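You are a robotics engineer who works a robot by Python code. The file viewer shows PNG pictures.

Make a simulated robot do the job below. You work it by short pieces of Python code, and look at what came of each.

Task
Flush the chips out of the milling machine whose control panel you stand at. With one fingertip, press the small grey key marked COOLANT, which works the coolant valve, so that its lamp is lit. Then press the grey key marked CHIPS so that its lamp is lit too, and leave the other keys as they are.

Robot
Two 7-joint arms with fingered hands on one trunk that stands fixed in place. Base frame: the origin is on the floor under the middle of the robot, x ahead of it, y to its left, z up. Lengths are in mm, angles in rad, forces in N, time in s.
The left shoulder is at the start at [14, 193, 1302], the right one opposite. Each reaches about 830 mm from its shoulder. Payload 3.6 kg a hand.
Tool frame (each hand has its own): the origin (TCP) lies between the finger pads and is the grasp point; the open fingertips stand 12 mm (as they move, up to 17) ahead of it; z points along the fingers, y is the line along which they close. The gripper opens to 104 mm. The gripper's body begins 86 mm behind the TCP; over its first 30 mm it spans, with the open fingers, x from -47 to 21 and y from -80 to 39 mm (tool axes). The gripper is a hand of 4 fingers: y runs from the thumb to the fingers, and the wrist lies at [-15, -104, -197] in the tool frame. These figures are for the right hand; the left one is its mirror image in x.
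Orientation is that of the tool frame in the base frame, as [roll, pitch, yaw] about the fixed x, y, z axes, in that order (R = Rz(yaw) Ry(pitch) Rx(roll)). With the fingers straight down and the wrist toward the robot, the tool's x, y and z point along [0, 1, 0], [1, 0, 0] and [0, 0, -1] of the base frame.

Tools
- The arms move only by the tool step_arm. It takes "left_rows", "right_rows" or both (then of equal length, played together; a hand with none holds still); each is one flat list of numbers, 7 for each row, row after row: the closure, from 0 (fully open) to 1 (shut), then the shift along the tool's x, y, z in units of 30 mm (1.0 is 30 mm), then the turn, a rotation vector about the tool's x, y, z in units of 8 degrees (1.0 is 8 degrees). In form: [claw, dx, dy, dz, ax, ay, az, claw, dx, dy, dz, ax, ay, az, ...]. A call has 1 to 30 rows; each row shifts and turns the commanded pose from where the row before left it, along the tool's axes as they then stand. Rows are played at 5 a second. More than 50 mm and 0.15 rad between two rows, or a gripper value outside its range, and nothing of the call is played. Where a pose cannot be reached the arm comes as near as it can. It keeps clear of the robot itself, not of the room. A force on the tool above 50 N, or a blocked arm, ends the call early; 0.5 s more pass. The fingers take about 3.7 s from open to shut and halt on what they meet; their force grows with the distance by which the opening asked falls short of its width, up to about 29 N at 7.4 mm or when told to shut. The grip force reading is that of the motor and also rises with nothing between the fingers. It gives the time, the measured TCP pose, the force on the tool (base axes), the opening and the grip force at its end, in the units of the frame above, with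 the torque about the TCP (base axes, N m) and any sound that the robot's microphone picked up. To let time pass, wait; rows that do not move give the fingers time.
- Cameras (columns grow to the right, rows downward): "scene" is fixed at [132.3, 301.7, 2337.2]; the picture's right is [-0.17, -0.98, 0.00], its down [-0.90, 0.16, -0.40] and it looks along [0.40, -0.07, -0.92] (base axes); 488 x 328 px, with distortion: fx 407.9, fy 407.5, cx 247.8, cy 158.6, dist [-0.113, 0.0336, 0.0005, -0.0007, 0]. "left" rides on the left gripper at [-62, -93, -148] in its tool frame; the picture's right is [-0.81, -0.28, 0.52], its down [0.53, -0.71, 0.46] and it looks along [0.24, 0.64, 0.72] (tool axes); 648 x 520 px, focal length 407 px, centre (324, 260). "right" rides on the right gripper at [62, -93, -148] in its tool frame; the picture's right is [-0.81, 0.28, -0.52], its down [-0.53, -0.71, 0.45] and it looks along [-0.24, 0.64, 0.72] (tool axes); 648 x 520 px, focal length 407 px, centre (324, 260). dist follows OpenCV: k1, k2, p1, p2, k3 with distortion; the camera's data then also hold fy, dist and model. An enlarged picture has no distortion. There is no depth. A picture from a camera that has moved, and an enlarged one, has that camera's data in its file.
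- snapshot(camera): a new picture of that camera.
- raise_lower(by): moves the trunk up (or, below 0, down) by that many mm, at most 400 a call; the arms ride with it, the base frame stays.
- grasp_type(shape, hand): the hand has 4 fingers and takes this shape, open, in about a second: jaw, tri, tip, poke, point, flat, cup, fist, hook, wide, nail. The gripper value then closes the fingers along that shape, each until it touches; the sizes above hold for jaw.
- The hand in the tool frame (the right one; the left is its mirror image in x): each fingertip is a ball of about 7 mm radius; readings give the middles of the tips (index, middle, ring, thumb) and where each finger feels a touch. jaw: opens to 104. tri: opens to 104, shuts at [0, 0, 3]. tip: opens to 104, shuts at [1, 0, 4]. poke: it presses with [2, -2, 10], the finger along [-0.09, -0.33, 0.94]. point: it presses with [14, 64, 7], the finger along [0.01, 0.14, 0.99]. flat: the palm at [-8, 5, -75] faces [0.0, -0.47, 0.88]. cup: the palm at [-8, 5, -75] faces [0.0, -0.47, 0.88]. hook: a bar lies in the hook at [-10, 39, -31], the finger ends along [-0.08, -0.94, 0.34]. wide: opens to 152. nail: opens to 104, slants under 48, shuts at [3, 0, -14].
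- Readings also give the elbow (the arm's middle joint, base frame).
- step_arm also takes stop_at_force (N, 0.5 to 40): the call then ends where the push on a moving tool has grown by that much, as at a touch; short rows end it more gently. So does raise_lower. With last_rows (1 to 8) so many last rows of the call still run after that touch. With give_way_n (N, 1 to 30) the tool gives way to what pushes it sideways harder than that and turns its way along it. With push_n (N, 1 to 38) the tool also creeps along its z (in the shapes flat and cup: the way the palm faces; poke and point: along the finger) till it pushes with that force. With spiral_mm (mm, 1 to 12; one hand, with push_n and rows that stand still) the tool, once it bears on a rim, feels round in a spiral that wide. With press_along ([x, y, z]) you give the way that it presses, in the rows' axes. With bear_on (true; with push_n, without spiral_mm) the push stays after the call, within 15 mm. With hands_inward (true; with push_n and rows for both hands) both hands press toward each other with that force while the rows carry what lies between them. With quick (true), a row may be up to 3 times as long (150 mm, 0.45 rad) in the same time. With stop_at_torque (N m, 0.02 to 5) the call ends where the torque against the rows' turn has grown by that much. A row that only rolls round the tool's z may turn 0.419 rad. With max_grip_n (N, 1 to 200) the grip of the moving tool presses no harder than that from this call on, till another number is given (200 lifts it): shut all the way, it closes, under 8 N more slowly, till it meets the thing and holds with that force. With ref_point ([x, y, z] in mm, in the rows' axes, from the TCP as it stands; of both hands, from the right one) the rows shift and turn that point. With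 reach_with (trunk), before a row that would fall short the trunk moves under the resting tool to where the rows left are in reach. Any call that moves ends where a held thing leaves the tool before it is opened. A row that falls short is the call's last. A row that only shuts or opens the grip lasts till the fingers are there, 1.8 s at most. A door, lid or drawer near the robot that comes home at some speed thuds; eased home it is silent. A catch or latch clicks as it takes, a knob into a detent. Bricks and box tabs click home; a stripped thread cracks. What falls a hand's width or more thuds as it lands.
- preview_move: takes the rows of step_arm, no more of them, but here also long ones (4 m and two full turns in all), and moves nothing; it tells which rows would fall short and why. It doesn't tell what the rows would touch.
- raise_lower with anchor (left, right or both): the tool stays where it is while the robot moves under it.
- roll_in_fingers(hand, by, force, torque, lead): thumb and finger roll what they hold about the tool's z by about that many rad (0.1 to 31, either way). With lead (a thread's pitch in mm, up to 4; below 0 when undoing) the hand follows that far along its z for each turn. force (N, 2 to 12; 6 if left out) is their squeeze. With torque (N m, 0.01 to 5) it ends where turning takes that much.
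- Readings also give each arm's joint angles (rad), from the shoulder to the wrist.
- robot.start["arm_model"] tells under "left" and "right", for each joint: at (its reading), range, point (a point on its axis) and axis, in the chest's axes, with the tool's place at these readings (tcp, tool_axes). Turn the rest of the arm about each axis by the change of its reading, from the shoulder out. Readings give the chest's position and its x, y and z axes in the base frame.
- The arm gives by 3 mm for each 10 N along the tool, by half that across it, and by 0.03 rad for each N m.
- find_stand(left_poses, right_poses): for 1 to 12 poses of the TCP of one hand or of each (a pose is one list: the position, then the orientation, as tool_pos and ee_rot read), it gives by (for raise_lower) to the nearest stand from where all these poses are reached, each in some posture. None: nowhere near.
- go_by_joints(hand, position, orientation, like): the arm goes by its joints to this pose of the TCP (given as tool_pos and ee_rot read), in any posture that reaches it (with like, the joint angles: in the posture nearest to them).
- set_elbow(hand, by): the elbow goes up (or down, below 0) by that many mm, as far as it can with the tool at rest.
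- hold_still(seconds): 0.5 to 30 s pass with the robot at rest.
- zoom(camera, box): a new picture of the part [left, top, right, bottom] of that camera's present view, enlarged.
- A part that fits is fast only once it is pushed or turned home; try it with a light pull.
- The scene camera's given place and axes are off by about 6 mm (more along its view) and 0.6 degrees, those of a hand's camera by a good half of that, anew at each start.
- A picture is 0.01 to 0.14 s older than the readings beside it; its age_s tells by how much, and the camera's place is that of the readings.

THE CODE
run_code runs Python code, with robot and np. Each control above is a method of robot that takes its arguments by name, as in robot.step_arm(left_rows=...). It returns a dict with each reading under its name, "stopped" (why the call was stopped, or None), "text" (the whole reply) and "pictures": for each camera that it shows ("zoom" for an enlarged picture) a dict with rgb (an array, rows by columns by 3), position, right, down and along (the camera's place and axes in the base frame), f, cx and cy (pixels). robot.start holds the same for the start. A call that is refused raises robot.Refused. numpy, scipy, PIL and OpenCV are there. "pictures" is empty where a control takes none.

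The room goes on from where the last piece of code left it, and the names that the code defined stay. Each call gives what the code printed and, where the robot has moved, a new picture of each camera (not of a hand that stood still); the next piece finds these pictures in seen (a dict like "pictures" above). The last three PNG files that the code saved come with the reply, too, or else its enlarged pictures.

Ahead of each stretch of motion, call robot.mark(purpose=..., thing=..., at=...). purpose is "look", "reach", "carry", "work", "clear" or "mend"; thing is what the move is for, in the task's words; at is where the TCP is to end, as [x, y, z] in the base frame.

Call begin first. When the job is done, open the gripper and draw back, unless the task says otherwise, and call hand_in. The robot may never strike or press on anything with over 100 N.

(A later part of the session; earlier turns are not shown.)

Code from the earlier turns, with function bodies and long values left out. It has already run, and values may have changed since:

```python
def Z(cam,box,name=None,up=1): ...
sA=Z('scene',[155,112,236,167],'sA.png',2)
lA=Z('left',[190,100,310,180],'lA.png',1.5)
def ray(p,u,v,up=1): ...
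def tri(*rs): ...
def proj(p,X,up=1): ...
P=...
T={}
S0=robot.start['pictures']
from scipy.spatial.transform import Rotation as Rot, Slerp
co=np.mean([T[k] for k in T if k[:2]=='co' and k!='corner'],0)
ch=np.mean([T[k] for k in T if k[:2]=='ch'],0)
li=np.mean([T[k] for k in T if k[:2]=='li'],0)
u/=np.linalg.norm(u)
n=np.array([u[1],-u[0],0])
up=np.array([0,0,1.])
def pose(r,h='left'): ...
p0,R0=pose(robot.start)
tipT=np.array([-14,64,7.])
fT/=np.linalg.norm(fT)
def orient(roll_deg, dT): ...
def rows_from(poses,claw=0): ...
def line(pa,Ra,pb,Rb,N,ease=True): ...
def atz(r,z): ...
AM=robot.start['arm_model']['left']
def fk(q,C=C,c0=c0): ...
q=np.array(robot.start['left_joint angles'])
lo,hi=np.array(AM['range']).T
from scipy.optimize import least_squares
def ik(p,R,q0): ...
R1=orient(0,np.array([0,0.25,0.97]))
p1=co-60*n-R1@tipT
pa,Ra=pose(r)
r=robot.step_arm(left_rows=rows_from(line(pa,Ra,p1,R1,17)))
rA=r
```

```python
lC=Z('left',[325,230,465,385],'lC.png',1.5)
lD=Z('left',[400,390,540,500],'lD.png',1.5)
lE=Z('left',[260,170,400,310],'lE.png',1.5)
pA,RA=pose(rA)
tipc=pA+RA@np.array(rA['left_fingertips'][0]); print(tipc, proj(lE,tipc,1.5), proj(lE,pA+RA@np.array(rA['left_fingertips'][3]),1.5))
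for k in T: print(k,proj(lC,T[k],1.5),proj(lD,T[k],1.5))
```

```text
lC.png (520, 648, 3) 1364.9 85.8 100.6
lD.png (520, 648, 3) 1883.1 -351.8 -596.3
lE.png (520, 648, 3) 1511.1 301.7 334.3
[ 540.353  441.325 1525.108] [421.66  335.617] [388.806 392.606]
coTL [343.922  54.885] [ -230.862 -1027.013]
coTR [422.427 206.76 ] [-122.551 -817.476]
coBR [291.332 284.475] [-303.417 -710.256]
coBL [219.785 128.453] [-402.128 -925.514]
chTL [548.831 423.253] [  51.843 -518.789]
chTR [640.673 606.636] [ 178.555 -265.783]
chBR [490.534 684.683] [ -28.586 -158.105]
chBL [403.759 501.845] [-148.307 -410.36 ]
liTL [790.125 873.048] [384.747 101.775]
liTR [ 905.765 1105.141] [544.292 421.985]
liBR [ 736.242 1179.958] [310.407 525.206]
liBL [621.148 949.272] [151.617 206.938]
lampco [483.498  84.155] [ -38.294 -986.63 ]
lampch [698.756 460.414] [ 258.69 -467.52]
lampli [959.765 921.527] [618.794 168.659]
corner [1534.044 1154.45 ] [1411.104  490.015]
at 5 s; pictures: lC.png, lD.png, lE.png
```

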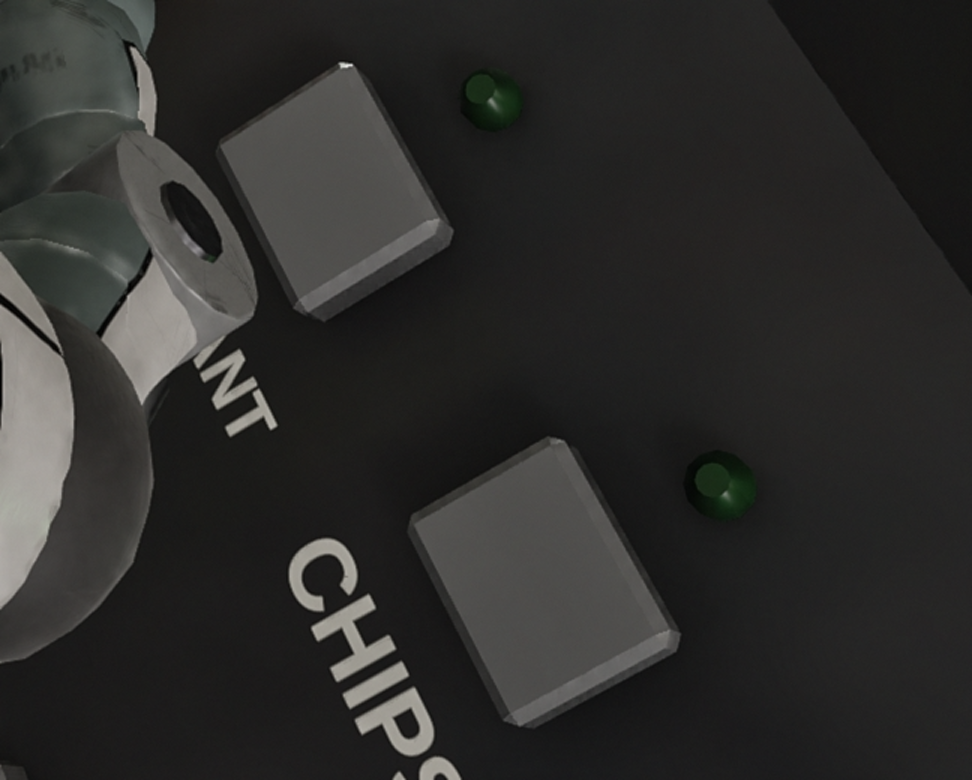

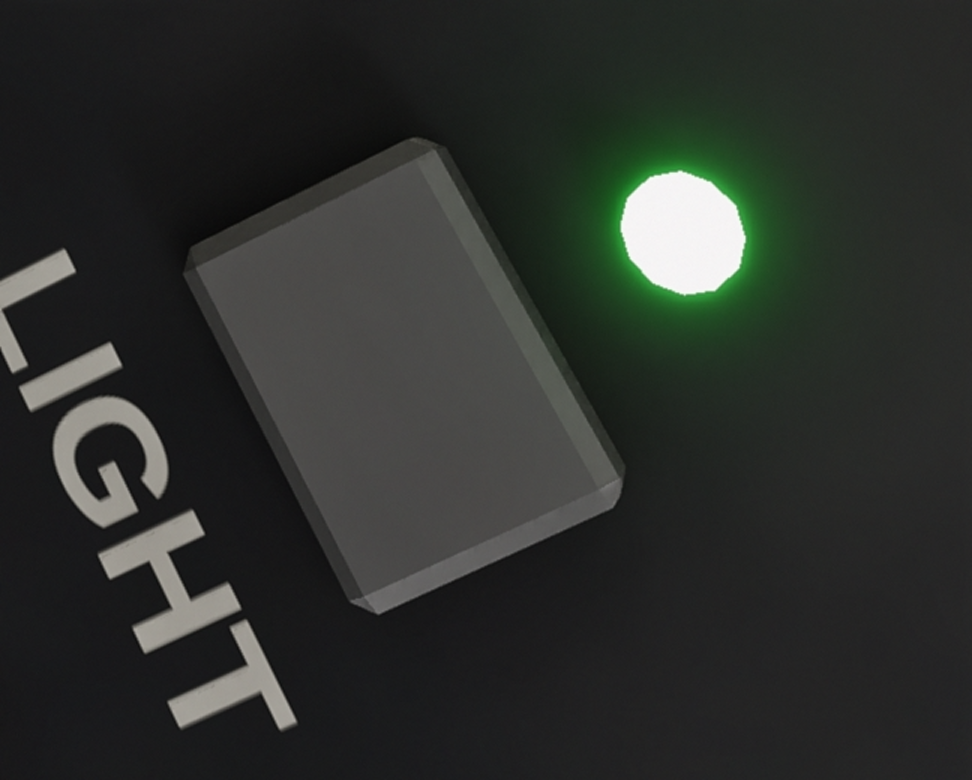

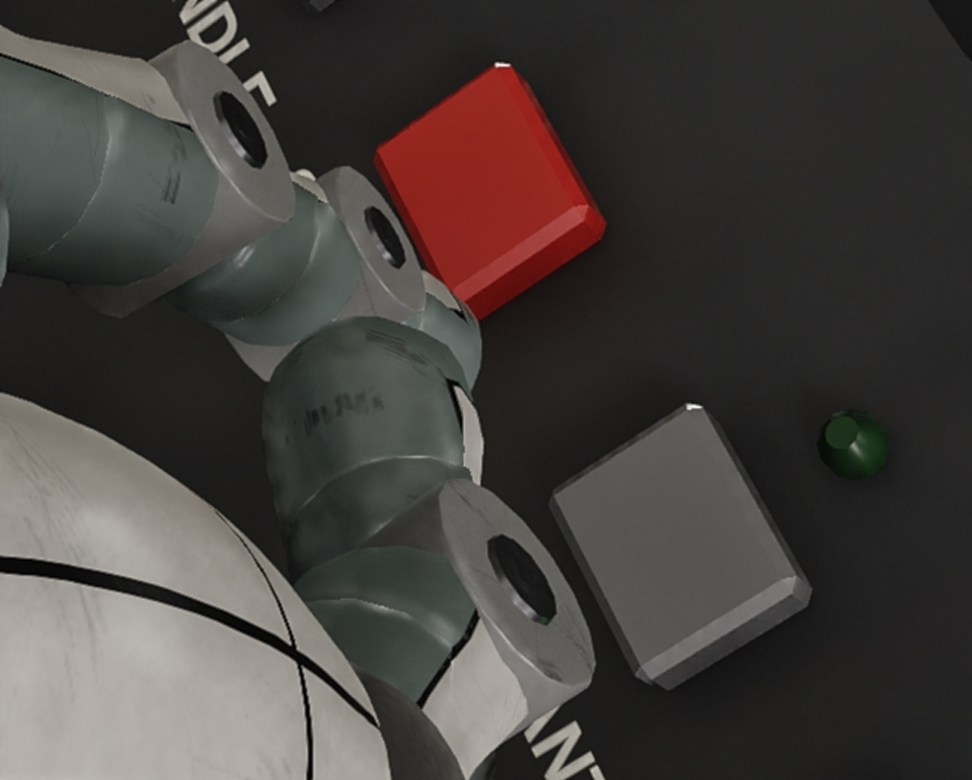

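```python
Q={'coTL':(lC,342,70),'coTR':(lC,425,220),'coBR':(lC,293,294),'coBL':(lC,222,147),'chTL':(lC,551,447),'chTR':(lC,655,630),'chBR':(lC,507,712),'chBL':(lC,414,523),
'liTL':(lD,416,162),'liTR':(lD,596,487),'liBR':(lD,362,596),'liBL':(lD,196,272),'lampco':(lC,490,98),'lampch':(lC,720,484),'lampli':(lD,683,232)}
T2={}
for k,(p,a,b) in Q.items():
    T2[k],e=tri(ray(p,a,b,1.5),ray(lA,*P[k][1],1.5)); print(k,T2[k],e,'d(u,n,z)',np.array([u,n,up])@(T2[k]-T[k]))
co2,ch2,li2=[np.mean([T2[s+c] for c in('TL','TR','BR','BL')],0) for s in('co','ch','li')]
u2=co2-li2;print(u2,np.linalg.norm(u2));u2[2]=0;u2/=np.linalg.norm(u2);n2=np.array([u2[1],-u2[0],0])
print(co2,ch2,li2,u2,n2)
print('key - tip centre (u,n,z)',np.array([u2,n2,up])@(co2-tipc))
for f in rA['left_fingertips']: print(np.array([u2,n2,up])@(pA+RA@np.array(f)-tipc))
sB=Z('scene',[120,110,220,210],'sB.png',2); print(proj(sB,tipc,2),proj(sB,co2,2),proj(sB,ch2,2))
```

```text
coTL [ 589.185  404.594 1536.094] [1.3, 1.3] d(u,n,z) [-3.618 -5.299  0.653]
coTR [ 571.994  387.057 1535.744] [0.9, 0.9] d(u,n,z) [-3.322 -5.359  1.048]
coBR [ 572.465  387.567 1515.683] [0.6, 0.6] d(u,n,z) [-3.139 -5.685  1.483]
coBL [ 587.396  405.172 1517.107] [1.3, 1.3] d(u,n,z) [-5.158 -6.697  1.706]
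chTL [ 548.544  363.472 1536.128] [1.3, 1.3] d(u,n,z) [-3.322 -5.28   0.766]
chTR [ 531.663  345.646 1535.83 ] [0.8, 0.8] d(u,n,z) [-3.532 -5.61   1.687]
chBR [ 530.9    345.938 1516.008] [0.8, 0.8] d(u,n,z) [-4.303 -6.738  2.541]
chBL [ 547.631  364.024 1516.596] [0.8, 0.8] d(u,n,z) [-4.178 -6.523  2.159]
liTL [ 507.363  322.281 1536.248] [1.3, 1.3] d(u,n,z) [-4.328 -6.215  1.925]
liTR [ 490.234  304.132 1535.716] [0.8, 0.8] d(u,n,z) [-4.266 -6.651  2.795]
liBR [ 489.353  304.86  1516.362] [0.8, 0.8] d(u,n,z) [-4.634 -7.93   3.661]
liBL [ 506.47   322.752 1516.562] [1.0, 1.0] d(u,n,z) [-5.378 -7.736  3.504]
lampco [ 583.946  391.907 1550.286] [1.0, 1.0] d(u,n,z) [-4.128 -5.854  1.174]
lampch [ 543.339  350.74  1550.266] [0.8, 0.8] d(u,n,z) [-4.531 -6.49   2.027]
lampli [ 501.98   309.971 1550.287] [0.8, 0.8] d(u,n,z) [-5.22  -7.447  3.138]
[81.905 82.591 -0.065] 116.31733199825558
[ 580.26   396.098 1526.157] [ 539.685  354.77  1526.14 ] [ 498.355  313.506 1526.222] [0.704 0.71  0.   ] [ 0.71  -0.704  0.   ]
key - tip centre (u,n,z) [-4.013 60.183  1.049]
[0. 0. 0.]
[-53.562 -71.787 -23.531]
[-54.637 -77.573 -39.24 ]
[-23.782 -33.961   4.282]
sB.png (327, 488, 3) 1318.6 497.9 159.2
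[383.364 259.756] [504.095 135.059] [636.708 220.432]
at 5 s; pictures: sB.png
```

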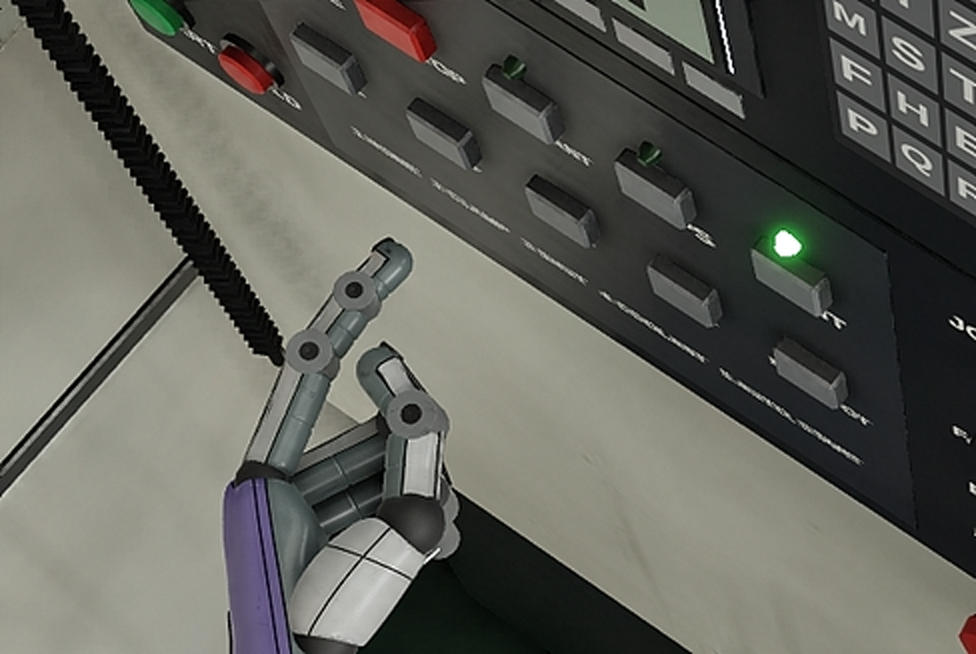

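```python
def projc(p,X,up_,e):
    B=np.c_[p['right'],p['down'],p['along']]; B2=B@Rot.from_rotvec(e[3:]).as_matrix()
    q=dict(p); q['position']=p['position']+B@e[:3]; q['right'],q['down'],q['along']=B2.T
    return proj(q,X,up_)
def model(x):
    c=x[:3];a=x[3];pitch,w,h=x[4:7];uu=np.array([np.cos(a),np.sin(a),0]);M={}
    for i,s in enumerate(('co','ch','li')):
        for nm,(du,dz) in dict(TL=(1,1),TR=(-1,1),BR=(-1,-1),BL=(1,-1)).items(): M[s+nm]=c-i*pitch*uu+du*w/2*uu+dz*h/2*up
    return M,uu
thc=pA+RA@np.array(rA['left_fingertips'][3])
def res(x):
    M,_=model(x);eh=x[7:13];es=x[13:19];o=[]
    for k,X in M.items():
        o+=list((projc(sA,X,2,es)-P[k][0])/4); o+=list((projc(lA,X,1.5,eh)-P[k][1])/5); o+=list((projc(Q[k][0],X,1.5,eh)-Q[k][1:])/6)
    o+=list((projc(sB,tipc,2,es)-[393,260])/3)+list((projc(sB,thc,2,es)-[379,366])/4)+list((projc(lE,tipc,1.5,eh)-[412,345])/10)
    return np.r_[o,eh[:3]/2.5,eh[3:]/0.005,es[:3]/[4,4,8],es[3:]/0.008]
s=least_squares(res,np.r_[co2,0.79,58,24,20,np.zeros(12)],x_scale='jac')
print(s.x,s.cost); print(np.sqrt(np.diag(np.linalg.inv(s.jac.T@s.jac)))[:7])
co3=s.x[:3];_,u3=model(s.x);n3=np.array([u3[1],-u3[0],0]);ch3=co3-s.x[4]*u3
print(co3,ch3,np.array([u3,n3,up])@(co3-tipc))
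```

```text
[ 587.643  394.615 1525.776    0.785   58.805   25.247   19.872    0.702
   -0.251    3.366    0.009    0.001   -0.       0.448    0.778   -5.499
   -0.002   -0.003    0.009] 11.529423696697135
[1.108 0.636 0.732 0.005 0.331 0.275 0.281]
[ 587.643  394.615 1525.776] [ 546.054  353.041 1525.776] [ 0.422 66.469  0.668]
at 5 s; pictures: none, as the robot has not moved
```

```python
def shifts(R,ds): return [float(x) for d in ds for x in [0,*(R.T@np.array(d)/30),0,0,0]]
def brief(r):
    print('\n'.join(l for l in r['text'].split('\n') if not l.startswith(('right','chest','trunk'))))
lat=-0.8*u3+0.8*up
ds=[15*n3+lat/3]*3+[3*n3]+[1.5*n3]*16
robot.mark(purpose='work',thing='COOLANT key',at=[float(x) for x in pA+lat+63*n3])
rB=robot.step_arm(left_rows=shifts(RA,ds),stop_at_force=5); brief(rB)
pB,RB=pose(rB);print(np.array([u3,n3,up])@(pB-pA),np.array([u3,n3,up])@np.array(rB['left_force']))
print(np.array([u3,n3,up])@(pB+RB@np.array(rB['left_fingertips'][0])-co3))
sC=Z('scene',[140,100,240,170],'sC.png',2)
```

```text
t: 10.9
left_tool_pos: [534.2, 363.3, 1510.3]
left_ee_rot: [0.212, 1.567, -0.805]
left_force: [-2.1, 0.7, 0.2]
left_ft_torque: [0.02, -0.01, 0.1]
left_finger_gap: 96.1
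left_finger_force: 0.0
left_shape: point
left_fingertips: [[-13.9, 63.7, -0.1], [9.8, -7.1, -56.7], [25.5, -9.5, -62.1], [-18.0, 30.8, -27.0]]
left_touch: [[-11.7, 69.0, 5.4], -, -, -]
left_joint angles: [-0.122, 1.866, 0.632, 1.531, 2.498, -0.389, 0.967]
left_elbow: [70.1, 489.0, 1400.0]
left joints allow a turn about the tool's z of: [0.175, -1.396]
heard: click
stopped in row 19 (left hand): the force on the tool changed by as much as was asked; the commanded pose now lies on the row's line, as far along as the tool got
[ 0.719 65.619 -1.2  ] [-0.99 -1.98  0.2 ]
[ 2.091 -1.176 -1.525]
sC.png (327, 488, 3) 1890.0 514.2 274.3
at 11 s; pictures: scene, left, sC.png
```

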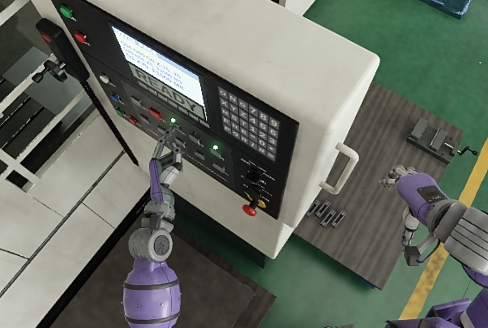

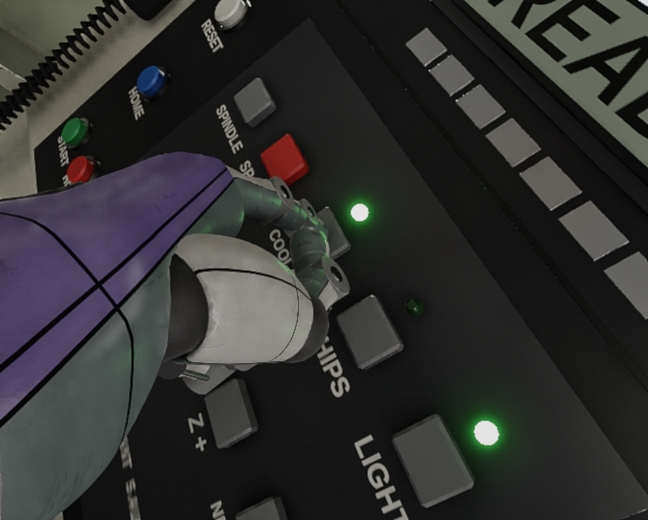

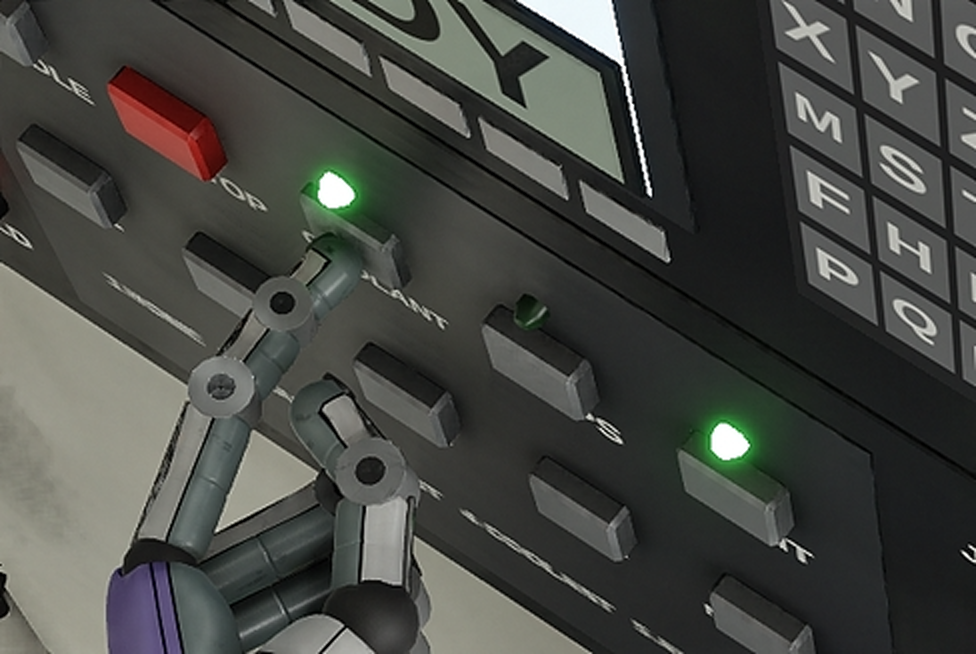

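```python
way=np.array([(0,0,0),(0,-7,0),(-1,-15,.3),(-7,-22,.6),(-18,-26,.9),(-31,-27,1.2),(-44,-26,1.2),(-54,-23,1.2),(-58.5,-19,1.2),(-59.5,-15,1.2)])@np.array([u3,n3,up])
rows=shifts(RB,np.diff(way,axis=0))
pv=robot.preview_move(left_rows=rows+shifts(RB,[20*n3]));print(pv['text'])
if 'every row is in reach' in pv['text']:
    robot.mark(purpose='reach',thing='CHIPS key',at=[float(x) for x in pB+way[-1]])
    rC=robot.step_arm(left_rows=rows);brief(rC)
    pC,RC=pose(rC);tipC=pC+RC@np.array(rC['left_fingertips'][0]);print(np.array([u3,n3,up])@(ch3-tipC))
    sD=Z('scene',[140,100,240,170],'sD.png',2)
```

```text
every row is in reach
left fingertips at the last pose, as now bent (base frame): [[547.0, 350.0, 1527.0], [458.0, 362.0, 1503.0], [453.0, 366.0, 1488.0], [506.0, 357.0, 1531.0]]
t: 12.9
left_tool_pos: [479.9, 333.0, 1512.6]
left_ee_rot: [0.235, 1.569, -0.785]
left_force: [0.2, 0.0, 0.5]
left_ft_torque: [0.02, 0.0, -0.02]
left_finger_gap: 96.1
left_finger_force: 0.0
left_shape: point
left_fingertips: [[-12.5, 61.4, -0.7], [9.8, -7.1, -56.7], [25.5, -9.5, -62.1], [-18.0, 30.8, -27.0]]
left_joint angles: [0.298, 1.742, 0.37, 1.794, 2.021, -0.436, 1.436]
left_elbow: [35.6, 498.0, 1367.7]
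left joints allow a turn about the tool's z of: [0.349, -2.094]
[ 1.072 19.038  0.651]
sD.png (327, 488, 3) 1890.0 514.2 274.3
at 13 s; pictures: scene, left, sD.png
```

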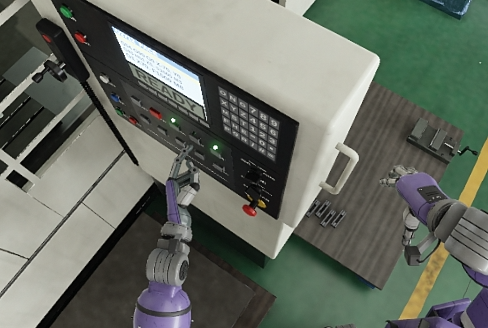

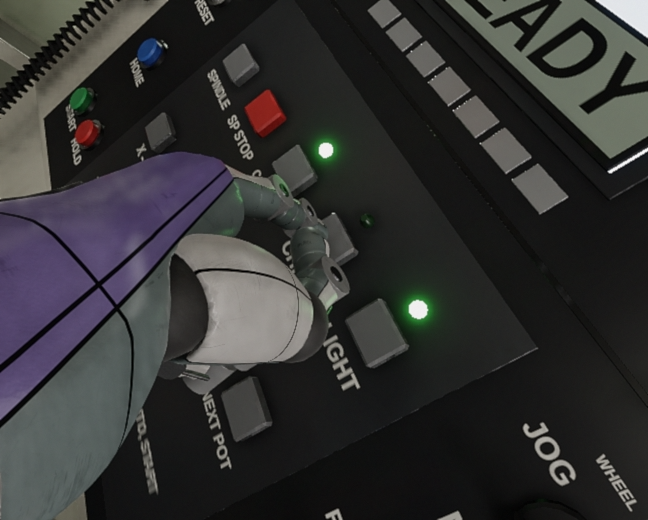

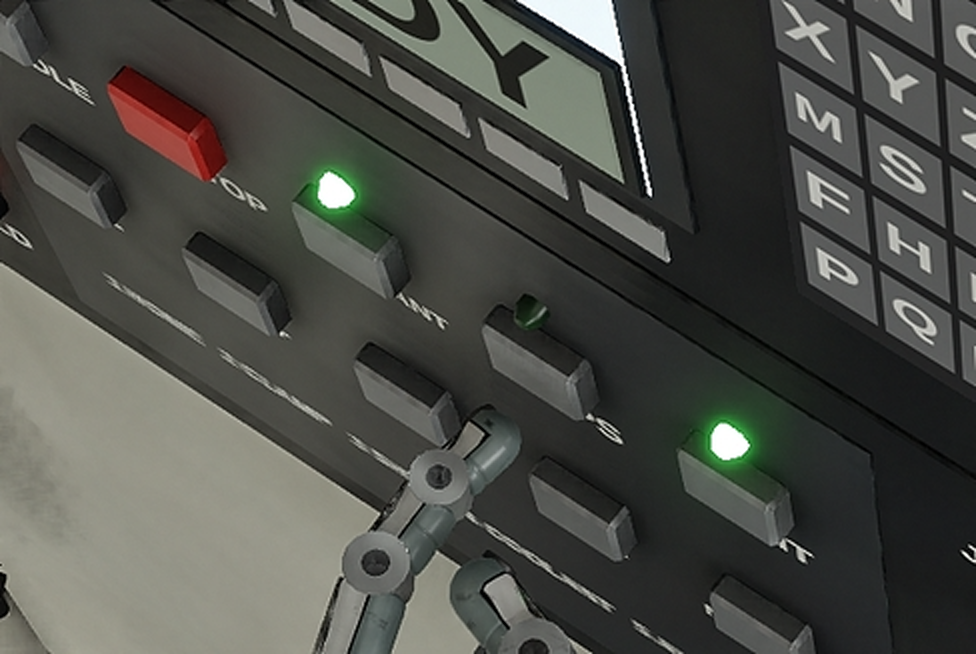

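```python
ds=[4*n3]*2+[1.5*n3]*10
robot.mark(purpose='work',thing='CHIPS key',at=[float(x) for x in pC+17*n3])
rD=robot.step_arm(left_rows=shifts(RC,ds),stop_at_force=5); brief(rD)
pD,RD=pose(rD);print(np.array([u3,n3,up])@(pD-pC),np.array([u3,n3,up])@np.array(rD['left_force']))
print(np.array([u3,n3,up])@(pD+RD@np.array(rD['left_fingertips'][0])-ch3))
sE=Z('scene',[140,100,240,170],'sE.png',2)
```

```text
t: 15.3
left_tool_pos: [488.1, 321.7, 1514.3]
left_ee_rot: [-0.496, 1.566, -1.512]
left_force: [-1.6, 1.0, -0.7]
left_ft_torque: [-0.03, 0.01, 0.14]
left_finger_gap: 0.3
left_finger_force: 0.1
left_shape: point
left_fingertips: [[-14.3, 62.6, 0.4], [9.8, -7.1, -56.7], [25.5, -9.5, -62.1], [-18.0, 30.8, -27.0]]
left_touch: [[-11.3, 67.7, 5.0], -, -, -]
left_joint angles: [0.236, 1.808, 0.379, 1.796, 2.042, -0.361, 1.461]
left_elbow: [36.8, 493.5, 1385.0]
left joints allow a turn about the tool's z of: [0.349, -2.094]
heard: click
stopped in row 10 (left hand): the force on the tool changed by as much as was asked; the commanded pose now lies on the row's line, as far along as the tool got
[-2.19  13.789  1.7  ] [-0.425 -1.838 -0.7  ]
[-2.245 -4.172  2.683]
sE.png (327, 488, 3) 1890.0 514.2 274.3
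at 15 s; pictures: scene, left, sE.png
```

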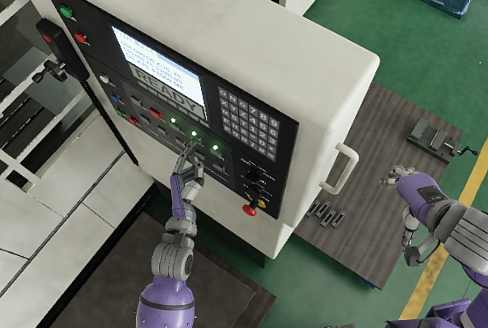

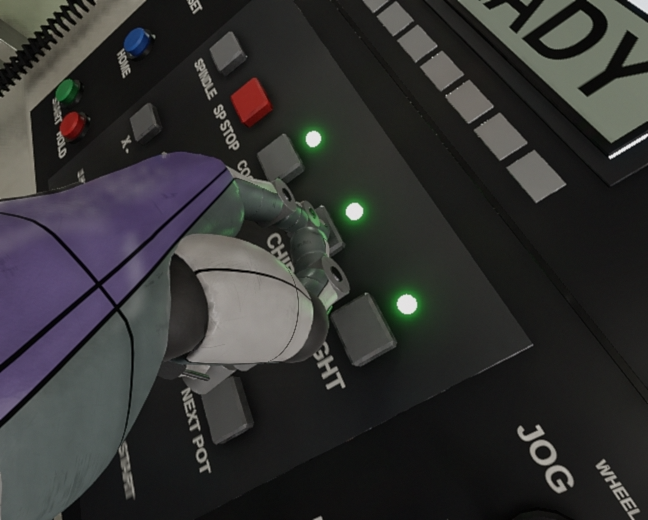

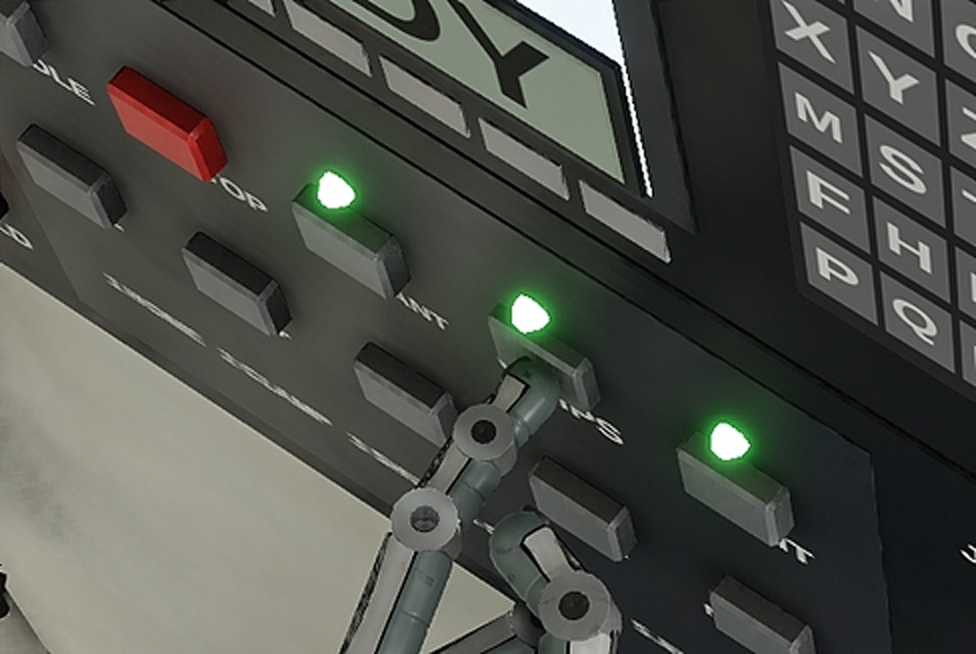

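```python
ds=[-d*n3 for d in (8,16,24,28,26,18,10)]
rows=shifts(RD,ds)
pv=robot.preview_move(left_rows=rows);print(pv['text'])
if 'every row is in reach' in pv['text']:
    robot.mark(purpose='clear',thing='CHIPS key',at=[float(x) for x in pD+np.sum(ds,0)])
    rE=robot.step_arm(left_rows=rows);brief(rE)
    sF=Z('scene',[60,20,300,230],'sF.png',2)
```

```text
every row is in reach
left fingertips at the last pose, as now bent (base frame): [[452.0, 446.0, 1527.0], [363.0, 458.0, 1503.0], [359.0, 461.0, 1488.0], [411.0, 452.0, 1531.0]]
t: 19.4
left_tool_pos: [396.6, 411.4, 1512.5]
left_ee_rot: [-0.54, 1.567, -1.563]
left_force: [0.6, 0.8, 0.1]
left_ft_torque: [0.01, 0.01, -0.02]
left_finger_gap: 96.1
left_finger_force: 0.0
left_shape: point
left_fingertips: [[-14.0, 61.4, -0.3], [9.8, -7.1, -56.7], [25.5, -9.5, -62.1], [-18.0, 30.8, -27.0]]
left_joint angles: [0.543, 1.299, 0.675, 1.747, 1.782, -1.1, 1.375]
left_elbow: [58.3, 499.3, 1246.6]
left joints allow a turn about the tool's z of: [2.443, -1.745]
sF.png (327, 488, 3) 614.8 350.6 216.9
at 20 s; pictures: scene, left, sF.png
```

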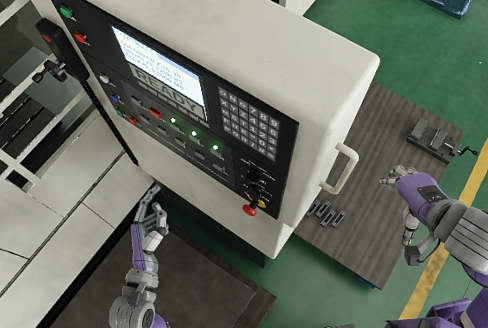

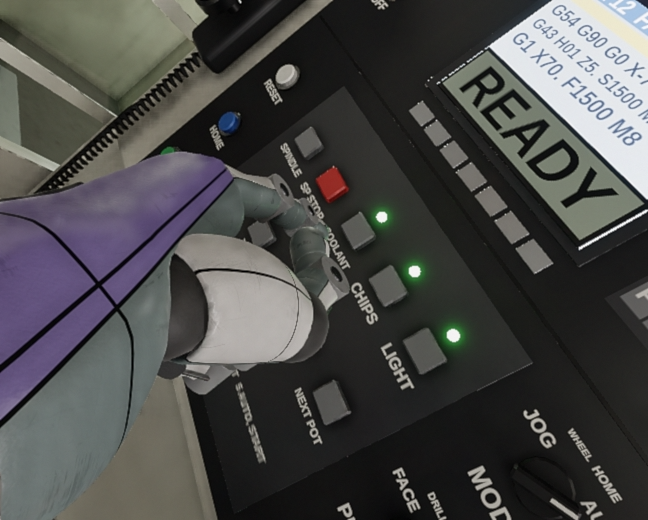

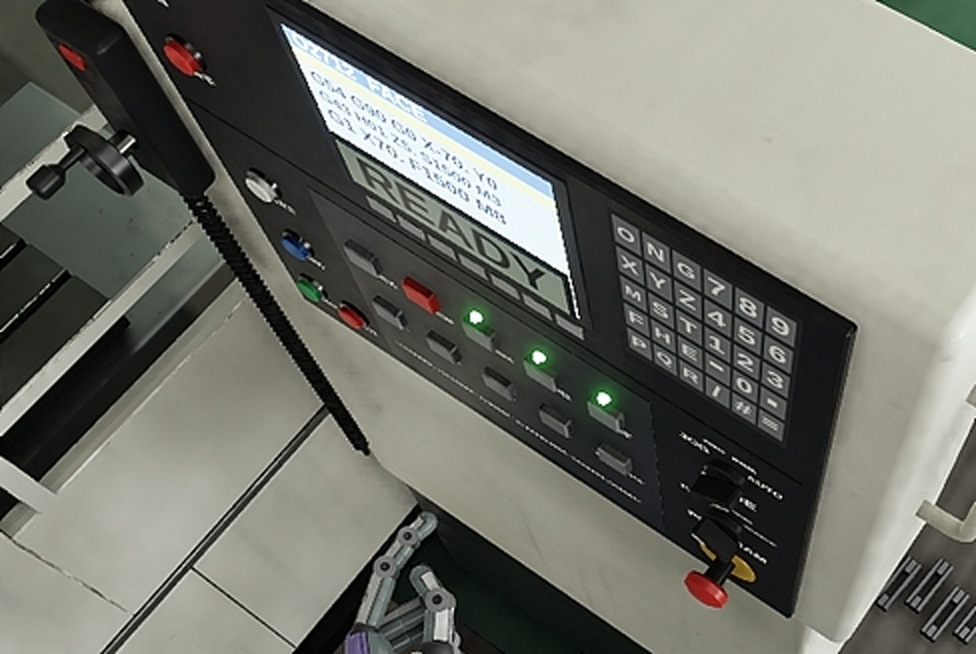

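Request:
hand_in()

```text
Handed in.
```

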